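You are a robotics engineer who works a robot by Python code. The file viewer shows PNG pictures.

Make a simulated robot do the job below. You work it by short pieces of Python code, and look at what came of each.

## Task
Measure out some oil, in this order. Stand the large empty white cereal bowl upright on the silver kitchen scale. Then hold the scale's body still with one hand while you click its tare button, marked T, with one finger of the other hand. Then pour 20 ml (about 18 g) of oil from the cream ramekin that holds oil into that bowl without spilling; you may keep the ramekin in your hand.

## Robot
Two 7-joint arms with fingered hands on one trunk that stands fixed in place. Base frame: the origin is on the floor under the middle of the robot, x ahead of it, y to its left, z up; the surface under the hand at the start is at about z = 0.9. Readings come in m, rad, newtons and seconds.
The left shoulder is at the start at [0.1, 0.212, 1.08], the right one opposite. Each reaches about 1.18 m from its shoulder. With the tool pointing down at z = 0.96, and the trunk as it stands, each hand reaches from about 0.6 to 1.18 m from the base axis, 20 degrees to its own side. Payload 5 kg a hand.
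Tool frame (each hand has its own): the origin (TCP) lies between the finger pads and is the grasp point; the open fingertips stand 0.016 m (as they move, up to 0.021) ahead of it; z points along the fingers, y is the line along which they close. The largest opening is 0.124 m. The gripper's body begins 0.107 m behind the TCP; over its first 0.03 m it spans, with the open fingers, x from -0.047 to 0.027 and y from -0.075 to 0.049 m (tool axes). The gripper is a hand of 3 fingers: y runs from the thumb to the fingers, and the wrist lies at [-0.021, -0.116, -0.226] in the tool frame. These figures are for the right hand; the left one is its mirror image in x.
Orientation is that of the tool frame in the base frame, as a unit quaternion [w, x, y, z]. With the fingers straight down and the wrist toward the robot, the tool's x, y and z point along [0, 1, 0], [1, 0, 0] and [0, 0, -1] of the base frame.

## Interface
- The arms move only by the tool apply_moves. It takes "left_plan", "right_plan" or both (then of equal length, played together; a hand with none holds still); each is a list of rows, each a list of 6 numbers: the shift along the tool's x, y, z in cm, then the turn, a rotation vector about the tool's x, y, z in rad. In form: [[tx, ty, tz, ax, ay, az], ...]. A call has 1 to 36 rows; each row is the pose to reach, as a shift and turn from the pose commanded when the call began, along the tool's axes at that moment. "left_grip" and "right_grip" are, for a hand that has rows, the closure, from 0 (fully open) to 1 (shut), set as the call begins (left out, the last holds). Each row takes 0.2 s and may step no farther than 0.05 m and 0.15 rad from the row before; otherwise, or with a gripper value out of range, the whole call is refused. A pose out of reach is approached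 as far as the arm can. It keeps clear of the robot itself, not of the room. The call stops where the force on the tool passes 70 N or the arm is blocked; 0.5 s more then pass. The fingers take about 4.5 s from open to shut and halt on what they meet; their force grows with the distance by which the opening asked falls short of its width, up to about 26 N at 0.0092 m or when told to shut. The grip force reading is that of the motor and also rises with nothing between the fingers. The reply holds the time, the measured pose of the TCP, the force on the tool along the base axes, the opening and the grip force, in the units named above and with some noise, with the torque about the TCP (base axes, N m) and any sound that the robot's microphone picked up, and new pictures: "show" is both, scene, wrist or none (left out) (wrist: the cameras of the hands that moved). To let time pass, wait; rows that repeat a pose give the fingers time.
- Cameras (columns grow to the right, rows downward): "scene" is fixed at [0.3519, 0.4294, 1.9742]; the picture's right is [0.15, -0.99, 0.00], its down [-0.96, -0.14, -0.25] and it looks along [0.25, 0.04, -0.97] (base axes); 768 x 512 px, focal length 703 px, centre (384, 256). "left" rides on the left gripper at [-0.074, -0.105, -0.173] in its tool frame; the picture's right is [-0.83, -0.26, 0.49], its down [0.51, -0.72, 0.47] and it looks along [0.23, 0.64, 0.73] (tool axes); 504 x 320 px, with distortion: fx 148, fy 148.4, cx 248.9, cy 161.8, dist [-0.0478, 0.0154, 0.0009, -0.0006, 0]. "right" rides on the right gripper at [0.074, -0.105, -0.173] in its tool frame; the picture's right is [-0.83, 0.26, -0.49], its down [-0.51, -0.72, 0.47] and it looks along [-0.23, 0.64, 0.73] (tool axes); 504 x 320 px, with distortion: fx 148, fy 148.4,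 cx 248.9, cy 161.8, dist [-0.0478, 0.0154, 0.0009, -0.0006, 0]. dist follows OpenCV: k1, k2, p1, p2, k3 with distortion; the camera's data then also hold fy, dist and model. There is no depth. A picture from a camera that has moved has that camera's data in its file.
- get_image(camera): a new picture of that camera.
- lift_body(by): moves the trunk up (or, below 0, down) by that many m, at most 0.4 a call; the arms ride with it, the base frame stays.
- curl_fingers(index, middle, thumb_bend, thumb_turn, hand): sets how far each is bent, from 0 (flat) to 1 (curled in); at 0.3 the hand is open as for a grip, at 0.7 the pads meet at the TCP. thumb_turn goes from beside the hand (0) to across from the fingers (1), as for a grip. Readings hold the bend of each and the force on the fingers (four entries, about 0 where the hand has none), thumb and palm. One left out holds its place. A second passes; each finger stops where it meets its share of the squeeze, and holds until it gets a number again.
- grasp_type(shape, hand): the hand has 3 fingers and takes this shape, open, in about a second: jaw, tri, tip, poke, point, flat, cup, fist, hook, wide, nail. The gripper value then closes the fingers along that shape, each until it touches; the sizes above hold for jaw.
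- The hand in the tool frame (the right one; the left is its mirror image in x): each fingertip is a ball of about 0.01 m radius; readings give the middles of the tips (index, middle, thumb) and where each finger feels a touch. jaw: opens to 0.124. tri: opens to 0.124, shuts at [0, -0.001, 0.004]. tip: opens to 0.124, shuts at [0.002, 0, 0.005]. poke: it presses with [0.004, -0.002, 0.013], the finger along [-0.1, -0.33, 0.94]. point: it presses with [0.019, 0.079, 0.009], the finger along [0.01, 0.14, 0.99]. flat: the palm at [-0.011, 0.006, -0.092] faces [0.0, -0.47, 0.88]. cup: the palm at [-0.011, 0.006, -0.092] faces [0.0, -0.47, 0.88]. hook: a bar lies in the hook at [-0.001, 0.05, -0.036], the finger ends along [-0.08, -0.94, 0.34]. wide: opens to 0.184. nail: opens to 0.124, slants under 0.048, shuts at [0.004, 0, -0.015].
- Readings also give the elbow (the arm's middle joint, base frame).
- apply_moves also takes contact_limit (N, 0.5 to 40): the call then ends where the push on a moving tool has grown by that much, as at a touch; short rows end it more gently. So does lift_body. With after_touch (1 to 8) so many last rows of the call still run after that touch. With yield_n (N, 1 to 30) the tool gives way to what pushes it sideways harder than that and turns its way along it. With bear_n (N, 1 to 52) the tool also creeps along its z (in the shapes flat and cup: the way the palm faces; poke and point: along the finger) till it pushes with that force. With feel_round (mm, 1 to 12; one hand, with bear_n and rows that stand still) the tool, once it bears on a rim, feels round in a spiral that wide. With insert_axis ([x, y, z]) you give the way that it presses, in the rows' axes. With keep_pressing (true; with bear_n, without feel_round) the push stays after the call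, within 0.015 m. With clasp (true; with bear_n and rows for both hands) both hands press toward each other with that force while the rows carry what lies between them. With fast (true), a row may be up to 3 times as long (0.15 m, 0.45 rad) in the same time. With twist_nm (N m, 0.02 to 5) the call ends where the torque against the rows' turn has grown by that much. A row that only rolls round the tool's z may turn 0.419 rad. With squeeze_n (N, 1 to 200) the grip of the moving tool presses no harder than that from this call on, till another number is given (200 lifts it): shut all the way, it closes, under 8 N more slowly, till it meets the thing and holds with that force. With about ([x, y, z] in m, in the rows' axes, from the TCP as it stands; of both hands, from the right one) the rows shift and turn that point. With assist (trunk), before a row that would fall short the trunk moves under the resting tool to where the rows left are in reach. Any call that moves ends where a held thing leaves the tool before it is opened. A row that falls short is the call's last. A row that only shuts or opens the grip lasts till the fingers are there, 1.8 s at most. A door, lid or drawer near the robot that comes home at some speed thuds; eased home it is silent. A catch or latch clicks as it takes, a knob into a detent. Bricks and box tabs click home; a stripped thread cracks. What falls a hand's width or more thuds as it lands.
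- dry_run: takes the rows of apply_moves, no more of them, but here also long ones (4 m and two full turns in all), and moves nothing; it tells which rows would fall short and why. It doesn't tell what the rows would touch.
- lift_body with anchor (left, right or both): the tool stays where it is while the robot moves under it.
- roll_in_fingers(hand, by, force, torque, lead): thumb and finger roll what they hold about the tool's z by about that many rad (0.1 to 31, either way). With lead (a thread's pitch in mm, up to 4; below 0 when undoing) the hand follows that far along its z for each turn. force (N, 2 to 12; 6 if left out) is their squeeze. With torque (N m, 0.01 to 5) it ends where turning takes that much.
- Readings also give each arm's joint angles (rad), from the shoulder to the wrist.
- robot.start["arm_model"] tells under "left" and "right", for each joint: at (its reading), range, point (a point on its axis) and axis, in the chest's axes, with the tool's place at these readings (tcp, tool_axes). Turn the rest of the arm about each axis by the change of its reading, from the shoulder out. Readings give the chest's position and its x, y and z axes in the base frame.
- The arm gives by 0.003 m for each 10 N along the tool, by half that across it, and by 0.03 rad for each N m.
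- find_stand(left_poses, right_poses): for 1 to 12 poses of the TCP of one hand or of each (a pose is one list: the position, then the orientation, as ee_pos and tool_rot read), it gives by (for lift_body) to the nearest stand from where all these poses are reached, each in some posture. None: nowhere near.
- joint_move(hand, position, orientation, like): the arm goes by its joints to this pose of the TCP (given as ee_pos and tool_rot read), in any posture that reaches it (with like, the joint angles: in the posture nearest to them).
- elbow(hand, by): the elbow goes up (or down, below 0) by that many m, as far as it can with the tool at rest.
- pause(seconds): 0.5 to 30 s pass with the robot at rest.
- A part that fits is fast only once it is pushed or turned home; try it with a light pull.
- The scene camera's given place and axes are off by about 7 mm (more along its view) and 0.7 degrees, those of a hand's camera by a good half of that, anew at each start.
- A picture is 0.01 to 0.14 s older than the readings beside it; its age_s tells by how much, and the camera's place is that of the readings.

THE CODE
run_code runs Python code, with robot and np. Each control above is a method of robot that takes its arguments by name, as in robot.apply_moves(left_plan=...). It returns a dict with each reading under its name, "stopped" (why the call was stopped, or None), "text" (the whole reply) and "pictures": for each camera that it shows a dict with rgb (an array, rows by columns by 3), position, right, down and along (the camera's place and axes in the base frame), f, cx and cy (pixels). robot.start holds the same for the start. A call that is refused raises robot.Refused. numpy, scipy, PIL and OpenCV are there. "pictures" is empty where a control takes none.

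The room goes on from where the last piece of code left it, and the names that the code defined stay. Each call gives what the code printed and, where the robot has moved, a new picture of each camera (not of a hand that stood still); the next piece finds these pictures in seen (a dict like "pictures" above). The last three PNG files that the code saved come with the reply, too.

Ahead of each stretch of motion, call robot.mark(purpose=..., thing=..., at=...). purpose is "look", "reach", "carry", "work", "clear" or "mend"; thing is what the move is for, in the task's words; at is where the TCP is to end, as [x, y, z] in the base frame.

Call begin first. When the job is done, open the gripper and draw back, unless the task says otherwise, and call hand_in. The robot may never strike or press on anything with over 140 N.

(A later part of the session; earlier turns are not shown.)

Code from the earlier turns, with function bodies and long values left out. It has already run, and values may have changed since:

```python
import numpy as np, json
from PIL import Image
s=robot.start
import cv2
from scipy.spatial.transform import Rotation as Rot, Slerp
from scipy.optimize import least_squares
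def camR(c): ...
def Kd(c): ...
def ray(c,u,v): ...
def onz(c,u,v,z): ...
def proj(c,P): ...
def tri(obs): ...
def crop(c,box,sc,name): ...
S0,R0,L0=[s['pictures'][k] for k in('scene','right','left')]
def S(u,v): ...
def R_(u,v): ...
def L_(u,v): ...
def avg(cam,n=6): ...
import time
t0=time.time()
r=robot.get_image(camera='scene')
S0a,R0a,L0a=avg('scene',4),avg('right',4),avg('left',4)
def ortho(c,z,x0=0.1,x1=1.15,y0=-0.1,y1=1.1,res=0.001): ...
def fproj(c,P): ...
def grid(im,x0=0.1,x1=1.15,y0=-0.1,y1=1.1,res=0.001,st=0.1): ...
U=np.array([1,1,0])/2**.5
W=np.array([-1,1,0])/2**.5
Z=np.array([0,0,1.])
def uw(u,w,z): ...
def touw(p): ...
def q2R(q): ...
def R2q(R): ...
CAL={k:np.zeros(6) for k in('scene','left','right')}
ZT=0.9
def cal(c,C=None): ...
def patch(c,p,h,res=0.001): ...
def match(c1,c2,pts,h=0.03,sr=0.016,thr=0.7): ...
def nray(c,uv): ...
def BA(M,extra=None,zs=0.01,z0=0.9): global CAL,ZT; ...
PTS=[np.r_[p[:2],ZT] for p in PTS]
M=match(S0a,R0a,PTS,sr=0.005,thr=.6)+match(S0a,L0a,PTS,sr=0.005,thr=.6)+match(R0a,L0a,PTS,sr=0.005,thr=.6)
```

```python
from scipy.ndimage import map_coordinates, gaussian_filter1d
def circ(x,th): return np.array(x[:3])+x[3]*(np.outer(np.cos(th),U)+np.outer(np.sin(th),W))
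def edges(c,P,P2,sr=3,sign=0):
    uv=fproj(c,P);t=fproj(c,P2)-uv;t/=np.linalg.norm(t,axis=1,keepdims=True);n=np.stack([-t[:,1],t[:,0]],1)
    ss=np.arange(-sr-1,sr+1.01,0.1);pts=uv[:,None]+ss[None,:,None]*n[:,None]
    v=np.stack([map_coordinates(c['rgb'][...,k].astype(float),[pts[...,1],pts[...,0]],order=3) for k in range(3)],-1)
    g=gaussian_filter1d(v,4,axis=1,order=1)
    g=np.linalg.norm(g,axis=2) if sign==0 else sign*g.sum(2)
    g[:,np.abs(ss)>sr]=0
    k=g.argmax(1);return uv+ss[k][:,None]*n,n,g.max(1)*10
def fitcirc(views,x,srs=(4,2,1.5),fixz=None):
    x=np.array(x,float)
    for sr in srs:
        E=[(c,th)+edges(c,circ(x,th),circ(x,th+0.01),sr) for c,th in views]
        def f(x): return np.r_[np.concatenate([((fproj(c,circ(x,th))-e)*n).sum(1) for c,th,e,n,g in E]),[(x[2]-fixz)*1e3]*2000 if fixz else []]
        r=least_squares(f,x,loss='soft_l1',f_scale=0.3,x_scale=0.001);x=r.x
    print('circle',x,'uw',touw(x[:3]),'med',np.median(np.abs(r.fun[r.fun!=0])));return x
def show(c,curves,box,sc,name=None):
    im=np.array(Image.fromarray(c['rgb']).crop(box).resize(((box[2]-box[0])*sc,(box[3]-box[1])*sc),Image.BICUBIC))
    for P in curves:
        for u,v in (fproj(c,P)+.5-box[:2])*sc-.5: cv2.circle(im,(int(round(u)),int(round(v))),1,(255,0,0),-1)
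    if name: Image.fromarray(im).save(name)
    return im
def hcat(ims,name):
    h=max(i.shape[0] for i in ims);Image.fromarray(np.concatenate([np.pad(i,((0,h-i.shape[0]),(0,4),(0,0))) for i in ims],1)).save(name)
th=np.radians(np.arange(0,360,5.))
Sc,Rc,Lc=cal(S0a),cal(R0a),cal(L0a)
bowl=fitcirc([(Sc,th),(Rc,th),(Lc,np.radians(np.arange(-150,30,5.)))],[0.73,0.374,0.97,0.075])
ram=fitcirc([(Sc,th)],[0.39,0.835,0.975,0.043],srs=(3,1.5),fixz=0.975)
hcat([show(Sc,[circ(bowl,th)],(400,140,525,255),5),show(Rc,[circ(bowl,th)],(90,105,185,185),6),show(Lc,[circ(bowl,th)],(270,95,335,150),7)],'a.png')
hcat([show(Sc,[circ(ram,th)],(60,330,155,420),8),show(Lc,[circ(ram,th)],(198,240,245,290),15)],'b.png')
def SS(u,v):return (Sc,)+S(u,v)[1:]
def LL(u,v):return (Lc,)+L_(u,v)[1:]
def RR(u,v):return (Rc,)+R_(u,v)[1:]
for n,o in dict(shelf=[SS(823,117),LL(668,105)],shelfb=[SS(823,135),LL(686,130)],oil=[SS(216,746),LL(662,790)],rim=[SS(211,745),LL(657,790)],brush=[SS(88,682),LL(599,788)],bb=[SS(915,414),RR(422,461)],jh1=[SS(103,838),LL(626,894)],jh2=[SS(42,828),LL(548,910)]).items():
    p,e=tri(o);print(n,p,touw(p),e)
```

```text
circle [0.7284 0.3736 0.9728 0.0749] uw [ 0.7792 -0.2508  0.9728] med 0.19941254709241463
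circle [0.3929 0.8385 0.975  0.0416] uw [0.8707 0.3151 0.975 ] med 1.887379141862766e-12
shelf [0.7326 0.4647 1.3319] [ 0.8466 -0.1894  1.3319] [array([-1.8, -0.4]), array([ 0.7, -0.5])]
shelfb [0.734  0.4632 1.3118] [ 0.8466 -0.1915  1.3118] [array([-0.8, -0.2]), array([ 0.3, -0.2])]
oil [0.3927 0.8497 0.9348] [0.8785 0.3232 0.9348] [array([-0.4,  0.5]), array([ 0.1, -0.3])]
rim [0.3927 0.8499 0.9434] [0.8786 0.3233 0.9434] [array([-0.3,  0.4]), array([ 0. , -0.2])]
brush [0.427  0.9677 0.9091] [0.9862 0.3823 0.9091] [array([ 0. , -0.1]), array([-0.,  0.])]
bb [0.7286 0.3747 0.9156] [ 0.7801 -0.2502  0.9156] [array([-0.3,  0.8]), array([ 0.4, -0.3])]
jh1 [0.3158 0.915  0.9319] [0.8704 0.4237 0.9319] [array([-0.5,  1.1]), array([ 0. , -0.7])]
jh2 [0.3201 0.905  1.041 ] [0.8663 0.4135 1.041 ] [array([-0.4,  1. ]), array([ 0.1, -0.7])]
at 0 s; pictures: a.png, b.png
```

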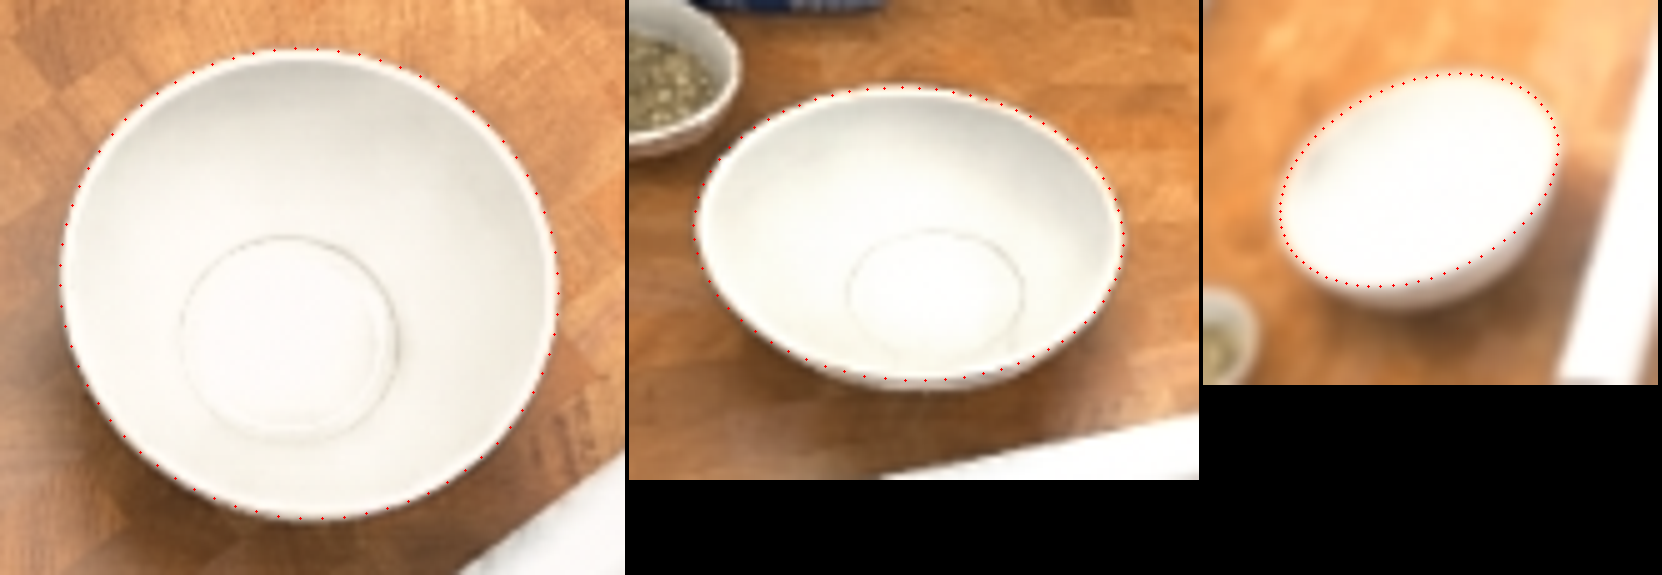

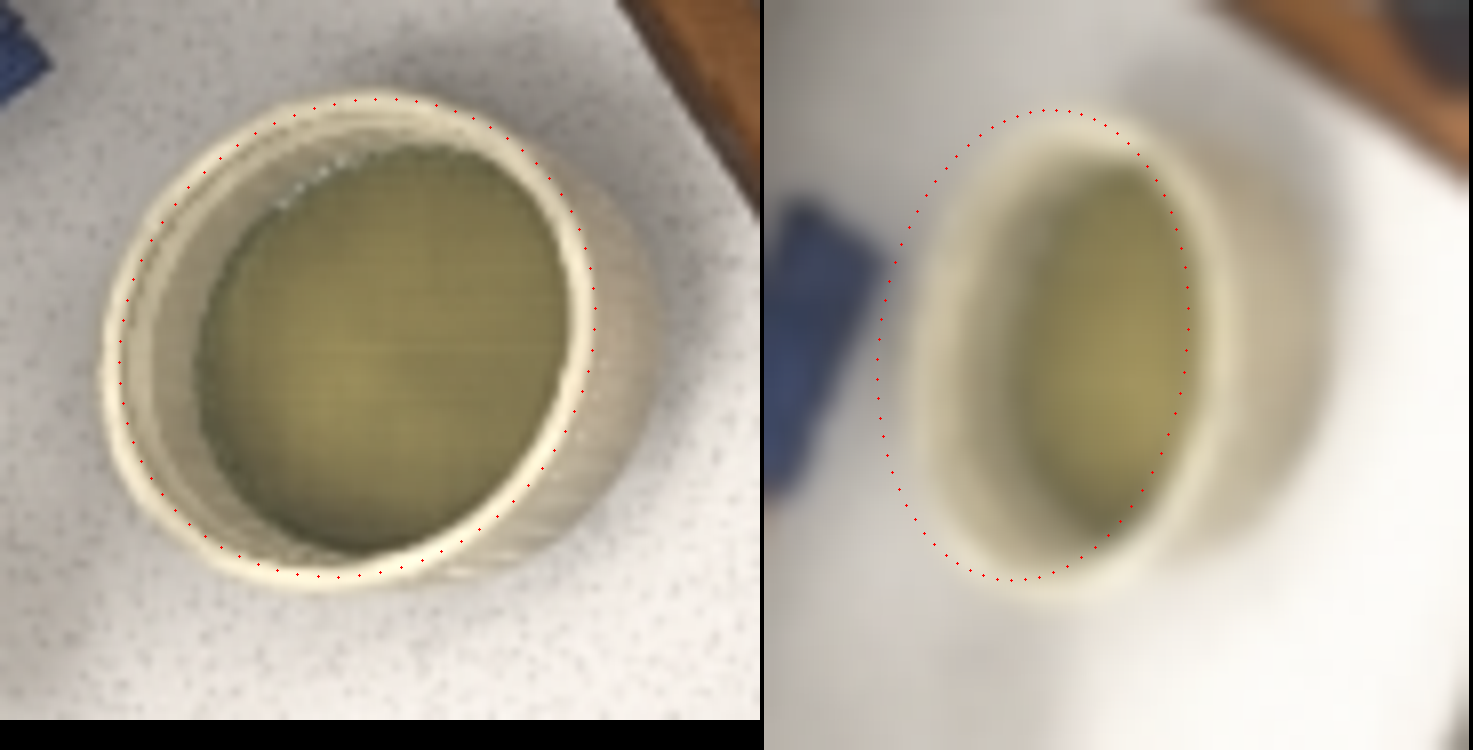

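```python
st=s
def pose(h,r=None):
    r=r or st; return np.array(r[h+'_ee_pos'],float),q2R(r[h+'_tool_rot'])
p,R=pose('right')
for n,(u,v),x in[('ttip',(712,752),0),('tj',(803,668),0),('tb',(925,525),0),('itip',(779,464),0.009),('ij',(815,435),0.01),('ib',(870,395),0.012),('mtip',(810,486),-0.016)]:
    o=(Rc['position']-p)@R;d=ray(*RR(u,v))@R;print(n,o+d*(x-o[0])/d[0])
print((fproj(Rc,p+np.array(s['right_fingertips'])@R.T)+.5)*3-.5)
p,R=pose('left');print((fproj(Lc,p+np.array(s['left_fingertips'])@R.T)+.5)*3-.5)
AM=s['arm_model']
def fk(h,q,r=None):
    r=r or st;m=AM[h];Rr=np.eye(3);t=np.zeros(3);pts=[]
    for i in range(7):
        pt=np.array(m['point'][i]);ax=np.array(m['axis'][i]);ax=ax/np.linalg.norm(ax)
        pts.append(Rr@pt+t)
        Ri=cv2.Rodrigues(ax*(q[i]-m['at'][i]))[0];t=t+Rr@(pt-Ri@pt);Rr=Rr@Ri
    C=np.array(r['chest axes']).T;c=np.array(r['chest position'])
    return c+C@(Rr@np.array(m['tcp'])+t),C@Rr@np.array(m['tool_axes']).T,c+np.array(pts)@C.T
for h in('left','right'): print(fk(h,s[h+'_joint angles']))
def ik(h,p,R,q0,r=None,reg=0.003):
    rg=np.array(AM[h]['range']);q0=np.clip(q0,rg[:,0]+1e-3,rg[:,1]-1e-3)
    def f(q):
        a,B,_=fk(h,q,r);return np.r_[a-p,0.2*cv2.Rodrigues(B@R.T)[0].ravel(),reg*(q-q0)]
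    o=least_squares(f,q0,bounds=(rg[:,0],rg[:,1]),max_nfev=60);return o.x,np.linalg.norm(o.fun[:6])
RD=np.array([[0,1,0],[1,0,0],[0,0,-1.]]).T
def ori(yaw,pitch=0,roll=0):
    # yaw: heading of tool y (deg); pitch>0 swings the fingers forward (toward +y); roll about tool y
    return Rot.from_euler('z',yaw,degrees=True).as_matrix()@RD@Rot.from_euler('y',roll,degrees=True).as_matrix()@Rot.from_euler('x',-pitch,degrees=True).as_matrix()
print(ori(0,30))
btn=onz(Lc,190+640/9-.5,160+410/9-.5,0.925);print('btn',btn,touw(btn))
for yaw in(45,70,90):
  for pit in(0,20,35,50):
    R=ori(yaw,pit);p=btn-R@[0.004,-0.002,0.013]
    q,e=ik('right',p,R,np.array(s['right_joint angles']));print(yaw,pit,round(e,3),q,fk('right',q)[2][3])
```

```text
ttip [ 0.     -0.0734 -0.0015]
tj [ 0.     -0.0507 -0.0513]
tb [ 0.     -0.0191 -0.0998]
itip [ 0.009   0.0693 -0.0037]
ij [ 0.01    0.0618 -0.0405]
ib [ 0.012   0.0479 -0.0832]
mtip [-0.016   0.0736  0.0021]
[[771.6549 469.7923]
 [806.6428 491.0978]
 [705.572  748.3047]]
[[726.6133 467.9387]
 [694.341  490.4107]
 [786.9733 730.6826]]
(array([0.4076, 0.5608, 1.2296]), array([[ 0.0001,  1.    , -0.0007],
       [ 1.    , -0.0001,  0.0011],
       [ 0.0011, -0.0007, -1.    ]]), array([[0.1008, 0.1275, 1.08  ],
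       [0.1008, 0.2113, 1.08  ],
       [0.0962, 0.3542, 1.0675],
       [0.1015, 0.691 , 1.0704],
       [0.1662, 0.6792, 1.2005],
       [0.292 , 0.5819, 1.4552],
       [0.3251, 0.5819, 1.4113]]))
(array([0.6289, 0.1249, 1.1881]), array([[ 0.0006,  1.    , -0.0002],
       [ 1.    , -0.0007, -0.0007],
       [-0.0007, -0.0002, -1.    ]]), array([[ 0.1009, -0.1284,  1.08  ],
       [ 0.101 , -0.2121,  1.08  ],
       [ 0.2356, -0.2456,  1.1167],
       [ 0.5527, -0.2927,  1.22  ],
       [ 0.5627, -0.1658,  1.2911],
       [ 0.5131,  0.1038,  1.4136],
       [ 0.5462,  0.1037,  1.3697]]))
[[ 0.     0.866  0.5  ]
 [ 1.     0.     0.   ]
 [ 0.     0.5   -0.866]]
btn [0.515  0.6515 0.925 ] [0.8248 0.0965 0.925 ]
45 0 0.071 [ 2.3552 -0.4014 -1.5704  1.3609  1.0974 -0.958   1.1648] [0.5225 0.008  1.1431]
45 20 0.044 [ 2.2511 -0.4014 -1.5706  1.4757  0.6388 -1.0135  1.351 ] [0.5268 0.008  1.0989]
45 35 0.031 [ 2.0914 -0.4014 -1.5711  1.5481  0.2338 -1.0899  1.422 ] [0.5244 0.008  1.0309]
45 50 0.02 [ 1.8708 -0.4014 -1.5726  1.575  -0.2065 -1.112   1.4257] [0.5034 0.008  0.9394]
70 0 0.058 [ 2.3426 -0.4014 -1.5701  1.2892  1.315  -0.7912  0.6374] [0.5233 0.008  1.1377]
70 20 0.013 [ 2.2663 -0.4014 -1.5696  1.358   0.9354 -0.7185  0.861 ] [0.5265 0.008  1.1054]
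70 35 0.0 [ 2.09   -0.3605 -1.534   1.4621  0.4761 -0.6993  1.0549] [ 0.5331 -0.0096  1.0306]
70 50 0.0 [ 1.9062 -0.3091 -1.5305  1.5332 -0.0324 -0.621   1.29  ] [ 0.5262 -0.0323  0.9497]
90 0 0.059 [ 2.3309 -0.4014 -1.5696  1.225   1.6001 -0.7148  0.1209] [0.5239 0.008  1.1328]
90 20 0.009 [ 2.257  -0.4014 -1.5645  1.2222  1.5215 -0.5528  0.1127] [0.5267 0.008  1.1016]
90 35 0.0 [ 1.9727 -0.3476 -1.3987  1.3195  1.1859 -0.5006  0.108 ] [ 0.5281 -0.0158  0.9844]
90 50 0.0 [ 1.9884 -0.2753 -1.5521  1.382   0.61   -0.1209  0.7403] [ 0.541  -0.0474  0.983 ]
at 0 s; pictures: none, as the robot has not moved
```

```python
from scipy.interpolate import PchipInterpolator, CubicSpline
from scipy.spatial.transform import RotationSpline
CMD={h:pose(h,s) for h in('left','right')}
def path(h,wps,v=0.035,w=0.10,n=None,start=None,ease=True):
    p0,R0_=start or CMD[h];P=[p0]+[np.array(a[0],float) for a in wps];Rs=Rot.from_matrix([R0_]+[a[1] for a in wps])
    d=[max(np.linalg.norm(P[i+1]-P[i])/v,(Rs[i+1]*Rs[i].inv()).magnitude()/w,1e-3) for i in range(len(wps))]
    T=np.r_[0,np.cumsum(d)];n=n or max(2,int(np.ceil(T[-1]+(2 if ease else 0))))
    k=np.arange(n);sp=np.minimum(1,np.minimum(k+1,n-k)/3.) if ease else np.ones(n)
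    tt=np.minimum(np.cumsum(sp)/sp.sum()*T[-1],T[-1])
    pp=PchipInterpolator(T,touw(np.array(P)))(tt)@np.array([U,W,Z]);rr=Slerp(T,Rs)(tt).as_matrix()
    return list(zip(pp,rr))
def rows(h,poses):
    p0,R=CMD[h];return [np.r_[100*(R.T@(p-p0)),Rot.from_matrix(R.T@Q).as_rotvec()].tolist() for p,Q in poses]
def rep(r,hs=('left','right')):
    print('t',r['t'],'stopped',r['stopped'])
    for l in r['text'].split('\n'):
        if not l.startswith(('left_','right_','t:','chest','trunk')): print('  >',l)
    for h in hs:
        p,R=pose(h,r);print(h,'uw',touw(p),'err mm',np.round(1000*touw(p-CMD[h][0]),1),'deg',round(np.degrees(Rot.from_matrix(R@CMD[h][1].T).magnitude()),2),'F',r[h+'_force'],'T',r[h+'_ft_torque'],'w',r[h+'_gripper_width'],'gf',r[h+'_grasp_force'],'ff',r[h+'_finger forces'],'\n   elbow',r[h+'_elbow'],'q',r[h+'_joint angles'],'tips',r[h+'_fingertips'],{k:v for k,v in r.items() if k.startswith(h) and k not in s})
def go(left=None,right=None,quiet=False,**kw):
    global st
    pl={h:x for h,x in(('left',left),('right',right)) if x}
    r=robot.apply_moves(**{h+'_plan':rows(h,x) for h,x in pl.items()},**kw);st=r
    for h,x in pl.items(): CMD[h]=x[-1]
    if not quiet or r['stopped']: rep(r,pl)
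    for h in pl:
        if r['stopped'] or 'bear_n' in kw: CMD[h]=pose(h,r)
    return r
def dry(left=None,right=None):
    print(robot.dry_run(**{h+'_plan':rows(h,x) for h,x in(('left',left),('right',right)) if x})['text'])
def simq(h,poses,q=None,every=3):
    q=np.array(st[h+'_joint angles']) if q is None else q
    for i,(p,R) in enumerate(poses):
        q,e=ik(h,p,R,q);J=fk(h,q)[2]
        if i%every==0 or i==len(poses)-1: print(i,round(e,4),np.round(q,2),'elbow',touw(J[3]),'wrist',touw(J[5]))
    return q
YB=-5;RB=ori(YB,33);dB=np.array([np.cos(np.radians(YB)),np.sin(np.radians(YB)),0])
gB=np.r_[bowl[:2],0.952]-0.0672*dB
preB=gB+0.06*Z-0.02*dB
pl=path('left',[(preB+np.array([-0.06,0.03,0.075]),ori(YB+1,27)),(preB,RB)])
print(len(pl),gB);dry(pl+[(gB,RB)]);simq('left',pl+[(gB,RB)])
```

```text
13 [0.6614 0.3795 0.952 ]
every row is in reach
left fingertips at the last pose, as now bent (base frame): [[0.721, 0.365, 0.989], [0.724, 0.39, 0.988], [0.601, 0.385, 0.912]]
0 0.0 [ 0.28  1.47  1.45  2.01  1.72 -1.98  0.38] elbow [0.5598 0.4174 1.0673] wrist [0.616  0.1974 1.4477]
3 0.0 [ 0.24  1.43  1.36  2.18  1.63 -1.7   0.46] elbow [0.5547 0.4209 1.0466] wrist [0.5985 0.1397 1.386 ]
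6 0.0 [ 0.16  1.38  1.23  2.34  1.42 -1.38  0.56] elbow [0.5462 0.426  1.0227] wrist [0.5868 0.083  1.3001]
9 0.0 [ 0.07  1.37  1.03  2.43  1.1  -1.08  0.72] elbow [0.5424 0.428  1.0145] wrist [0.5861 0.0306 1.2054]
12 0.0 [ 0.01  1.4   0.87  2.43  0.81 -0.89  0.88] elbow [0.5491 0.4235 1.0242] wrist [ 0.5982 -0.0018  1.1381]
13 0.0 [-0.04  1.43  0.73  2.4   0.6  -0.79  1.01] elbow [0.5541 0.4196 1.0302] wrist [ 0.6111 -0.0171  1.0781]
at 0 s; pictures: scene
```

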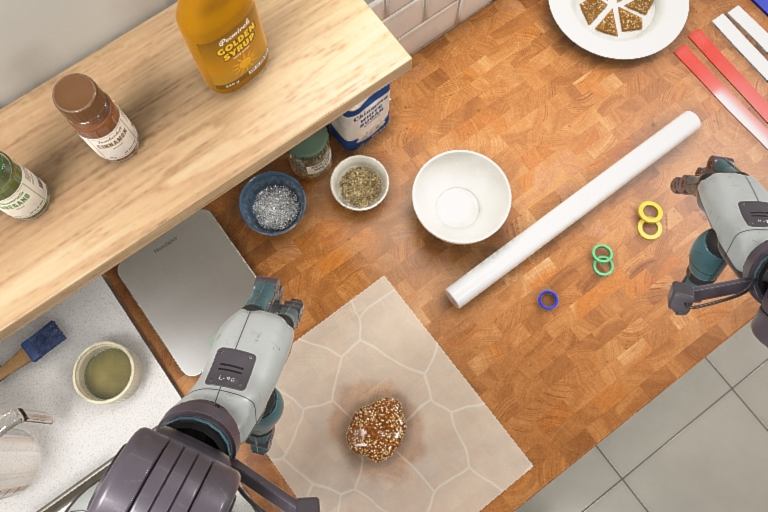

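```python
robot.mark(purpose='reach',thing='large white cereal bowl',at=gB.tolist())
def snap(cam,n=1):
    c=avg(cam,n);c['cam']=cam;return c
r=go(pl[:7],left_grip=0.4)
L1=snap('left');S1=snap('scene')
if r['left_elbow'][2]>1.03 and not r['stopped']:
    r=go(pl[7:],left_grip=0.65)
```

```text
t 1.9 stopped None
  > left joints allow a turn about the tool's z of: [3.665, -1.222]
left uw [ 0.6942 -0.0695  1.1295] err mm [-1.3  0.8  0.9] deg 0.36 F [0.0, 0.0, 0.0] T [0.01, -0.04, 0.0] w 0.0735 gf 0.0 ff [0.0, 0.0, 0.1, 0.0, 0.0, 0.0] 
   elbow [0.0875, 0.6879, 1.0225] q [0.19, 1.382, 1.208, 2.34, 1.421, -1.396, 0.567] tips [[-0.0079, 0.0465, 0.0053], [0.0149, 0.0461, 0.0052], [-0.0006, -0.0479, 0.0038]] {"left joints allow a turn about the tool's z of": [3.665, -1.222]}
at 2 s; pictures: scene, left
```

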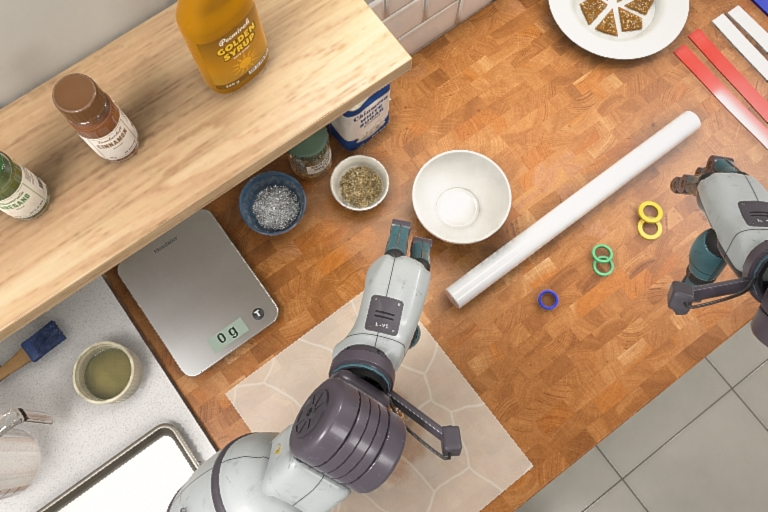

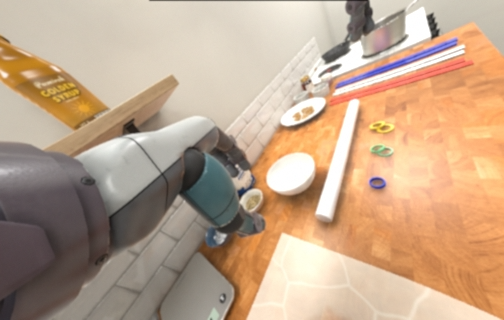

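```python
S1=snap('scene',5);L1=snap('left',3)
M+=match(S0a,L1,PTS,sr=0.008,thr=.65)+match(R0a,L1,PTS,sr=0.008,thr=.65)+match(L0a,L1,PTS,sr=0.008,thr=.65)
BA(M)
def orthouw(c,z,u0,u1,w0,w1,res=0.0003,g=0.02):
    us=np.arange(u1,u0,-res);ws=np.arange(w1,w0,-res);A,B=np.meshgrid(us,ws,indexing='ij')
    P=A.reshape(-1,1)*U+B.reshape(-1,1)*W+z*Z
    uv=fproj(c,P).reshape(len(us),len(ws),2).astype(np.float32)
    im=cv2.remap(c['rgb'],uv[...,0],uv[...,1],cv2.INTER_CUBIC)
    if g:
        for u in np.arange(np.ceil(u0/g)*g,u1,g):
            r_=int(round((u1-u)/res));cv2.putText(im,f'{u:.2f}',(2,r_+4),0,0.45,(255,0,0),1)
            for w in np.arange(np.ceil(w0/g)*g,w1,g):
                q=int(round((w1-w)/res));cv2.drawMarker(im,(q,r_),(0,255,255),0,6);cv2.putText(im,f'{w:.2f}',(q-15,12),0,0.45,(255,0,0),1)
    return im
hcat([orthouw(cal(c),0.925,0.77,1.05,0.04,0.28) for c in(S1,L1)],'a.png')
crop(L1,(145,235,255,320),10,'b.png');crop(S1,(160,270,300,390),9,'c.png')
print(tri([(cal(S1),258,313.5),(cal(L1),222.5,297.5),(cal(L0a),190+640/9-.5,160+410/9-.5)]))
bowl=fitcirc([(cal(S1),th),(cal(R0a),th),(cal(L0a),np.radians(np.arange(-150,30,5.))),(cal(L1),np.radians(np.arange(-130,40,5.)))],bowl,srs=(2,1.5))
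```

```text
med err 0.0006360553724990932 inl 524 655 {'scene': array([-0.0037, -0.0044,  0.0063,  0.0062, -0.001 , -0.0021]), 'left': array([ 0.0008, -0.0026,  0.0012, -0.0047,  0.0018, -0.0056]), 'right': array([-0.0018, -0.0025,  0.007 , -0.0025, -0.0048,  0.002 ])} 0.90148515670701
(array([0.5172, 0.6516, 0.9202]), [array([ 0.1, -0.5]), array([-0.3, -0.1]), array([0.2, 0.2])])
circle [0.7322 0.3742 0.9699 0.0749] uw [ 0.7824 -0.2531  0.9699] med 0.17107005730962832
at 2 s; pictures: a.png, b.png, c.png
```

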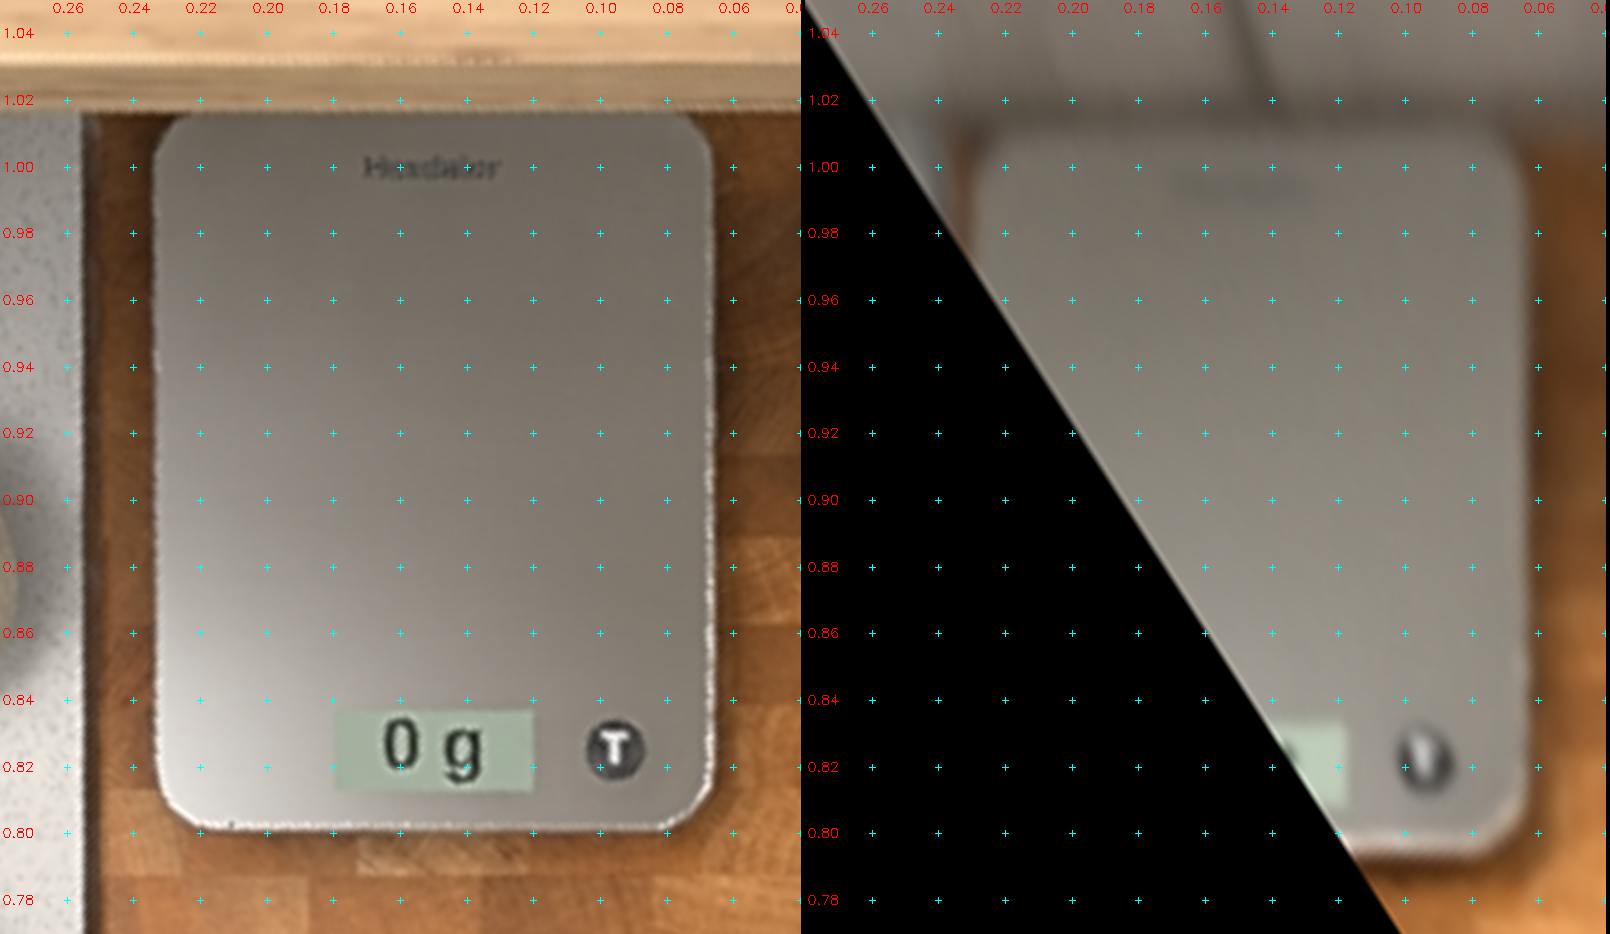

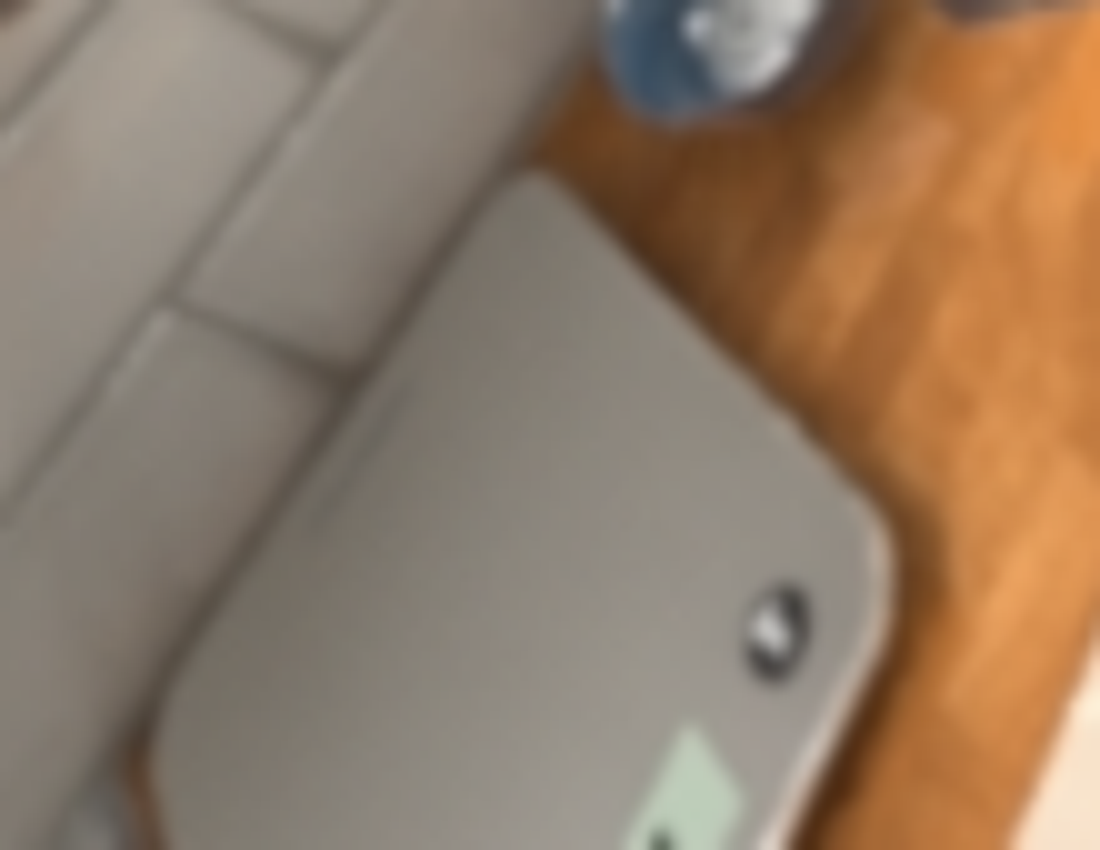

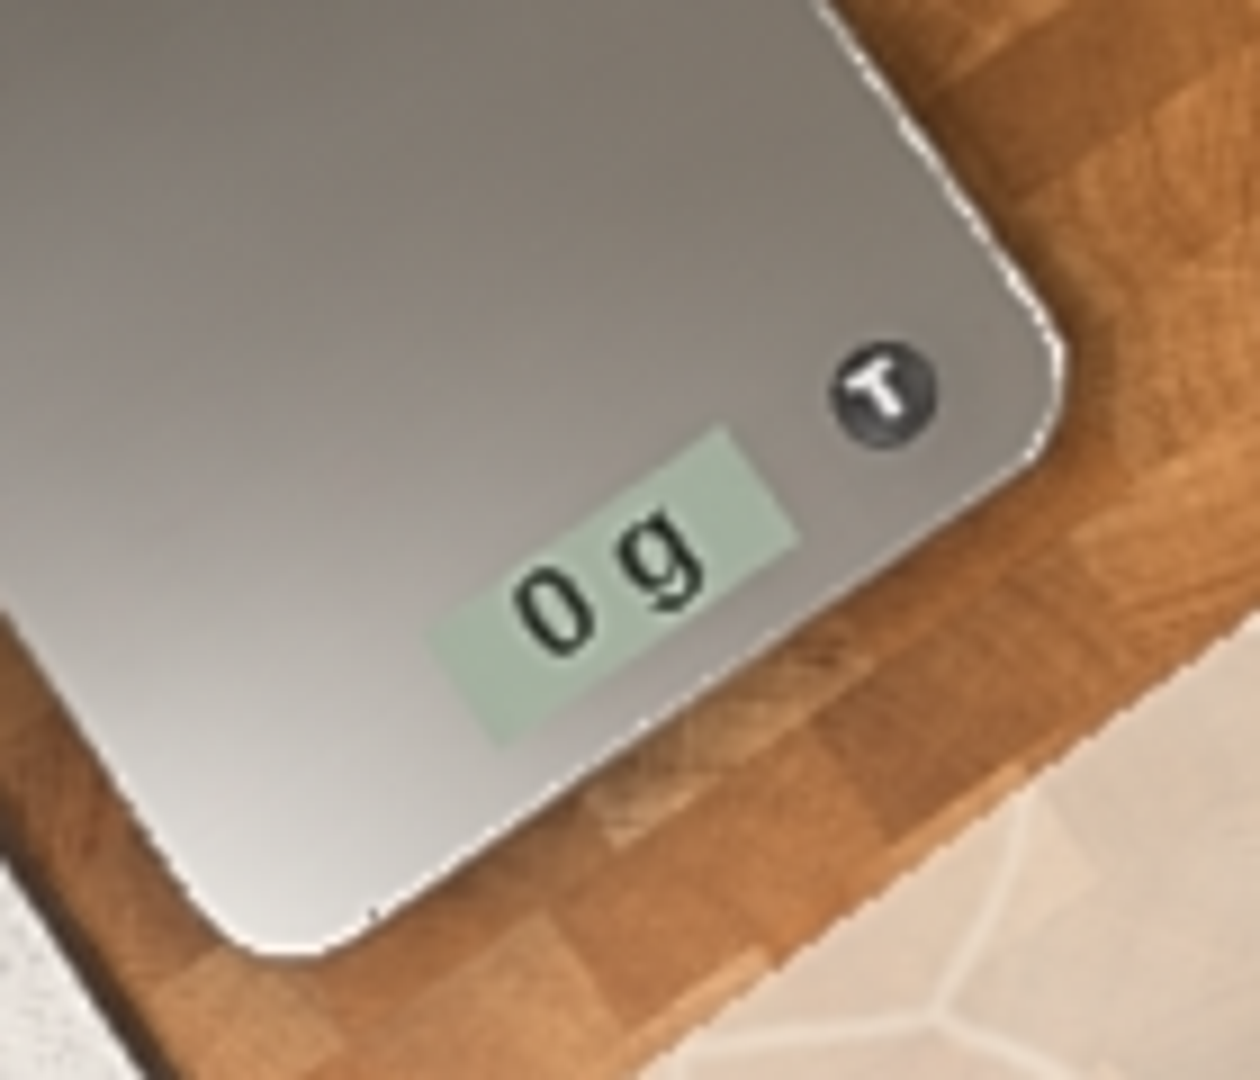

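```python
gB=np.r_[0.731,0.374,0.950]-0.0672*dB
preB=gB+0.06*Z-0.02*dB
pl=path('left',[(preB,RB)])
q=simq('left',pl+[(gB,RB)])
YP=35;RP=ori(YP,33);dP=np.array([np.cos(np.radians(YP)),np.sin(np.radians(YP)),0])
gP=uw(0.932,0.150,0.968)-0.0672*dP
car=path('left',[(gB+0.06*Z,RB),(uw(0.72,-0.05,1.04),ori(12,33)),(uw(0.79,0.12,1.03),ori(30,33)),(gP+0.03*Z,RP),(gP,RP)],start=(gB,RB))
q=simq('left',car,q)
print(tri([(cal(S1),167,424),(cal(L0a),253,274)]))
```

```text
0 0.0 [ 0.18  1.37  1.19  2.35  1.39 -1.36  0.57] elbow [0.5462 0.4253 1.0182] wrist [0.5875 0.0774 1.2894]
3 0.0 [ 0.09  1.36  1.01  2.42  1.11 -1.08  0.69] elbow [0.5421 0.4276 1.01  ] wrist [0.594  0.032  1.2026]
6 0.0 [ 0.04  1.4   0.84  2.42  0.81 -0.89  0.88] elbow [0.5506 0.4219 1.0227] wrist [ 0.6003 -0.0034  1.1361]
7 0.0 [-0.01  1.43  0.69  2.39  0.6  -0.79  1.01] elbow [0.5557 0.418  1.0292] wrist [ 0.6132 -0.0188  1.0761]
0 0.0 [ 0.    1.44  0.72  2.39  0.64 -0.8   0.99] elbow [0.5573 0.4168 1.0321] wrist [ 0.6131 -0.0188  1.0905]
3 0.0 [ 0.07  1.43  0.83  2.43  0.77 -0.98  0.96] elbow [0.5573 0.4168 1.0325] wrist [ 0.5946 -0.0087  1.1501]
6 0.0101 [ 0.06  1.15  1.1   2.51  0.93 -1.24  0.74] elbow [0.4852 0.4502 0.9321] wrist [0.5626 0.0868 1.1734]
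9 0.0029 [ 0.01  0.97  1.27  2.51  0.9  -1.32  0.63] elbow [0.4189 0.4644 0.8757] wrist [0.5554 0.158  1.1651]
12 0.0 [-0.    0.9   1.3   2.4   0.81 -1.3   0.57] elbow [0.3939 0.4669 0.8585] wrist [0.5956 0.2049 1.1533]
15 0.0 [-0.    0.88  1.19  2.27  0.68 -1.17  0.57] elbow [0.3877 0.4644 0.8495] wrist [0.653  0.2209 1.1075]
16 0.0 [-0.01  0.86  1.17  2.27  0.67 -1.15  0.57] elbow [0.3802 0.4638 0.8433] wrist [0.6529 0.2209 1.0941]
(array([0.336 , 0.757 , 0.8979]), [array([-0.2,  0.3]), array([ 0. , -0.2])])
at 2 s; pictures: none, as the robot has not moved
```

```python
def simelbow(h,q,by):
    p,R,J=fk(h,q);rg=np.array(AM[h]['range'])
    for z in np.linspace(J[3][2],J[3][2]+by,6)[1:]:
        def f(x):
            a,B,K=fk(h,x);return np.r_[a-p,0.2*cv2.Rodrigues(B@R.T)[0].ravel(),0.1*(K[3][2]-z)]
        q=least_squares(f,np.clip(q,rg[:,0]+1e-3,rg[:,1]-1e-3),bounds=(rg[:,0],rg[:,1])).x
    return q
YP=30;RP=ori(YP,33);dP=np.array([np.cos(np.radians(YP)),np.sin(np.radians(YP)),0])
gP=uw(0.930,0.150,0.967)-0.0672*dP
car=path('left',[(gB+0.07*Z,RB),(uw(0.77,-0.03,1.045),ori(8,33)),(uw(0.83,0.13,1.035),ori(25,33)),(gP+0.03*Z,RP),(gP,RP)],start=(gB,RB))
rest=path('left',[(gP+0.05*Z,RP),(uw(.81,.21,1.0),ori(35,22)),(uw(.81,.21,0.925),ori(35,22)),(uw(.82,.25,1.02),ori(40,12)),(uw(.878,.322,1.0),ori(45,6)),(uw(.878,.322,.93),ori(45,6)),(uw(.878,.31,1.035),ori(45,6)),(uw(.925,.18,1.03),ori(35,6)),(uw(.925,.18,1.03),ori(35,6,25))],start=(gP,RP))
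print(touw(ori(35,6,25)[:,2]))
for by in(0.15,0.22):
    print('by',by)
    q=simelbow('left',np.array(st['left_joint angles']),by)
    q=simq('left',pl+[(gB,RB)]+car+rest,q,every=4)
crop(L1,(150,100,330,260),6,'a.png')
```

```text
[ 0.1759  0.3958 -0.9013]
by 0.15
0 0.0 [-1.15  1.3   2.34  2.35  1.48 -1.04  0.61] elbow [0.4845 0.4763 1.1265] wrist [0.5875 0.0774 1.2894]
4 0.0 [-1.15  1.4   2.02  2.42  0.93 -0.8   0.94] elbow [0.5264 0.4471 1.106 ] wrist [0.597  0.0144 1.1695]
8 0.0 [-1.14  1.48  1.79  2.39  0.57 -0.73  1.15] elbow [0.5567 0.4206 1.089 ] wrist [ 0.6132 -0.0188  1.0905]
12 0.0 [-1.05  1.42  1.91  2.41  0.8  -0.84  1.03] elbow [0.5332 0.442  1.0962] wrist [0.6045 0.0096 1.1612]
16 0.0 [-1.04  1.09  1.89  2.4   0.93 -0.72  0.91] elbow [0.3972 0.5232 1.1112] wrist [0.6074 0.1378 1.1708]
20 0.0 [-1.02  0.94  1.83  2.31  0.88 -0.7   0.92] elbow [0.3288 0.5445 1.1113] wrist [0.6284 0.2222 1.162 ]
24 0.0 [-0.94  0.94  1.61  2.24  0.64 -0.66  1.04] elbow [0.3322 0.5448 1.0826] wrist [0.6582 0.2449 1.0931]
28 0.0 [-1.06  0.86  1.83  2.27  0.98 -0.8   0.89] elbow [0.2929 0.5502 1.1258] wrist [0.628  0.2628 1.1625]
32 0.0 [-1.08  0.87  1.78  2.25  1.01 -0.86  0.9 ] elbow [0.297  0.5492 1.1291] wrist [0.6373 0.2658 1.1397]
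36 0.0 [-1.15  0.95  1.95  1.91  1.34 -1.06  0.62] elbow [0.3404 0.538  1.1466] wrist [0.7312 0.3409 1.2153]
40 0.0 [-1.15  0.96  1.9   1.91  1.31 -1.04  0.64] elbow [0.3455 0.5371 1.1434] wrist [0.7393 0.3401 1.1923]
44 0.0 [-1.15  1.15  2.05  1.87  1.32 -1.19  0.63] elbow [0.4254 0.5089 1.1324] wrist [0.7731 0.258  1.2439]
48 0.0 [-1.15  1.29  2.08  1.9   1.11 -1.36  0.59] elbow [0.4835 0.4777 1.1193] wrist [0.7833 0.1751 1.2412]
51 0.0 [-1.15  1.34  2.08  1.94  0.95 -1.49  0.54] elbow [0.5039 0.464  1.1139] wrist [0.7762 0.1348 1.2313]
by 0.22
0 0.0 [-1.15  1.3   2.34  2.35  1.48 -1.04  0.61] elbow [0.4844 0.4763 1.1266] wrist [0.5875 0.0774 1.2894]
4 0.0 [-1.15  1.4   2.02  2.42  0.93 -0.8   0.94] elbow [0.5264 0.4471 1.106 ] wrist [0.597  0.0144 1.1695]
8 0.0 [-1.14  1.48  1.79  2.39  0.57 -0.73  1.15] elbow [0.5567 0.4206 1.089 ] wrist [ 0.6132 -0.0188  1.0905]
12 0.0 [-1.05  1.42  1.91  2.41  0.8  -0.84  1.03] elbow [0.5332 0.442  1.0963] wrist [0.6045 0.0096 1.1612]
16 0.0 [-1.04  1.09  1.89  2.4   0.93 -0.72  0.92] elbow [0.3971 0.5232 1.1114] wrist [0.6074 0.1378 1.1708]
20 0.0 [-1.02  0.94  1.83  2.31  0.88 -0.7   0.92] elbow [0.3287 0.5445 1.1115] wrist [0.6284 0.2222 1.162 ]
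24 0.0 [-0.94  0.94  1.61  2.24  0.64 -0.66  1.04] elbow [0.3322 0.5448 1.0827] wrist [0.6582 0.2449 1.0931]
28 0.0 [-1.06  0.86  1.83  2.27  0.98 -0.8   0.89] elbow [0.2928 0.5502 1.126 ] wrist [0.628  0.2628 1.1625]
32 0.0 [-1.08  0.87  1.78  2.25  1.01 -0.86  0.9 ] elbow [0.297  0.5492 1.1294] wrist [0.6373 0.2658 1.1397]
36 0.0 [-1.15  0.95  1.95  1.91  1.34 -1.06  0.62] elbow [0.3404 0.538  1.1466] wrist [0.7312 0.3409 1.2153]
40 0.0 [-1.15  0.96  1.9   1.91  1.31 -1.04  0.64] elbow [0.3454 0.5371 1.1435] wrist [0.7393 0.3401 1.1923]
44 0.0 [-1.15  1.15  2.05  1.87  1.32 -1.19  0.63] elbow [0.4254 0.5089 1.1324] wrist [0.7731 0.258  1.2439]
48 0.0 [-1.15  1.29  2.08  1.9   1.11 -1.36  0.59] elbow [0.4835 0.4777 1.1193] wrist [0.7833 0.1751 1.2412]
51 0.0 [-1.15  1.34  2.08  1.94  0.95 -1.49  0.54] elbow [0.5039 0.464  1.114 ] wrist [0.7762 0.1348 1.2313]
at 2 s; pictures: a.png
```

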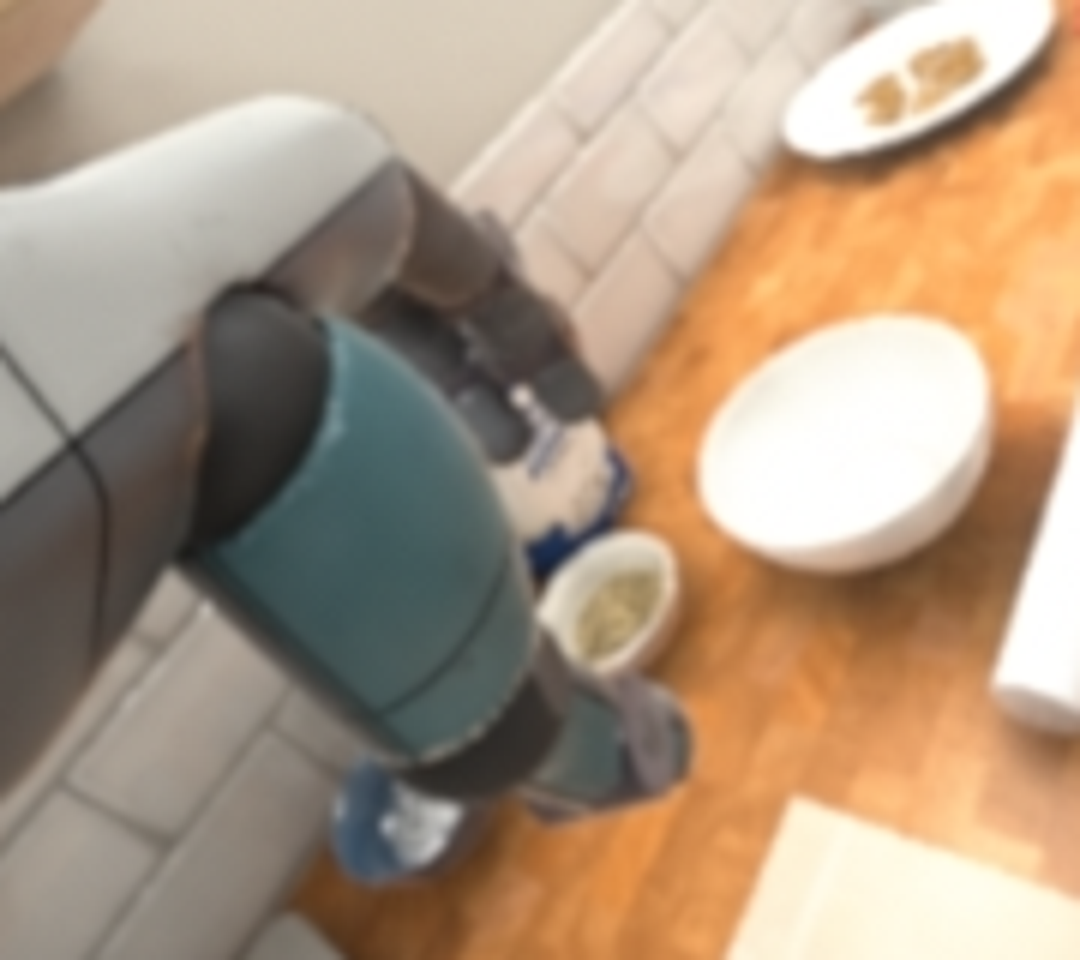

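```python
robot.mark(purpose='reach',thing='large white cereal bowl',at=gB.tolist())
st=robot.elbow(hand='left',by=0.09);rep(st,['left'])
if not st['stopped'] and st['left_elbow'][2]>1.07 and np.linalg.norm(pose('left')[0]-CMD['left'][0])<0.006:
    r=go(path('left',[(preB,RB)]),left_grip=0.64)
    L2=snap('left',2);R2=snap('right',2)
```

```text
t 5.5 stopped None
left uw [ 0.6939 -0.0688  1.1288] err mm [-1.6  1.5  0.2] deg 0.29 F [0.8, -0.4, -0.9] T [0.04, 0.0, 0.01] w 0.0736 gf 0.0 ff [0.1, 0.0, 0.0, 0.0, 0.0, 0.1] 
   elbow [0.0127, 0.6823, 1.1138] q [-1.044, 1.326, 2.286, 2.339, 1.503, -1.124, 0.595] tips [[-0.0079, 0.0465, 0.0053], [0.0149, 0.0461, 0.0052], [-0.0006, -0.0479, 0.0038]] {}
t 7.3 stopped None
  > left joints allow a turn about the tool's z of: [3.84, -1.92]
left uw [ 0.7246 -0.186   1.01  ] err mm [-0.7 -0.3  0. ] deg 0.16 F [-0.3, -0.1, -1.0] T [-0.02, -0.05, 0.01] w 0.0437 gf 0.0 ff [0.0, 0.0, 0.0, 0.0, 0.1, 0.0] 
   elbow [0.0817, 0.6924, 1.0804] q [-0.841, 1.452, 1.648, 2.424, 0.763, -0.796, 1.005] tips [[-0.0078, 0.031, 0.0053], [0.0147, 0.0324, 0.0045], [0.0, -0.0322, 0.0034]] {"left joints allow a turn about the tool's z of": [3.84, -1.92]}
at 7 s; pictures: scene, left
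```

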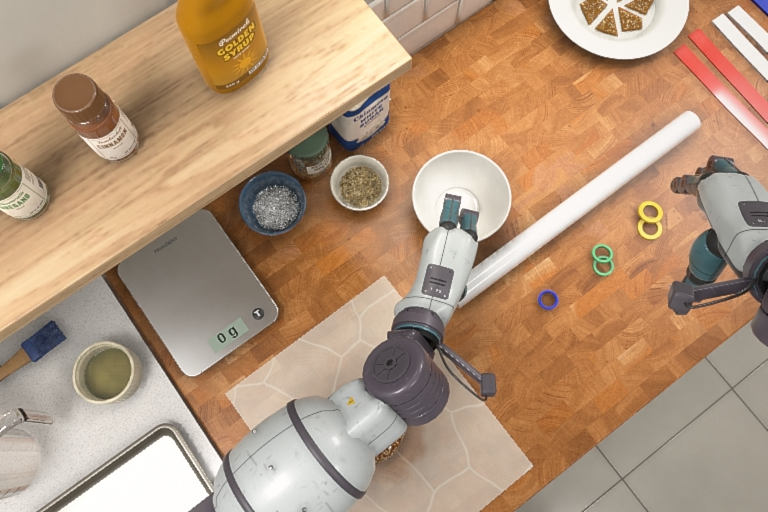

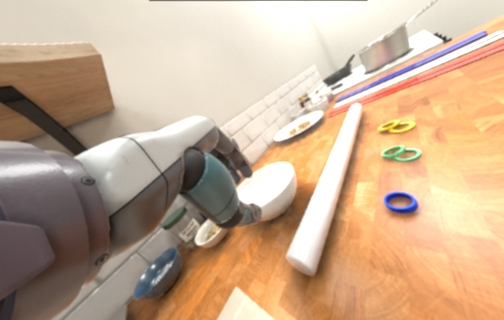

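```python
p,R=pose('left');tips=p+np.array(st['left_fingertips'])@R.T
prof=[(0,0.075),(0.01,0.073),(0.02,0.070),(0.03,0.066),(0.04,0.06),(0.05,0.051),(0.06,0.038)]
cur=[circ([*bowl[:2],bowl[2]-d,r_],th) for d,r_ in prof]
show(cal(L2),cur+[tips],(210,140,320,240),10,'a.png')
show(cal(R2),cur[:1]+[tips],(0,90,200,250),6,'b.png');
```

```text
at 7 s; pictures: a.png, b.png
```

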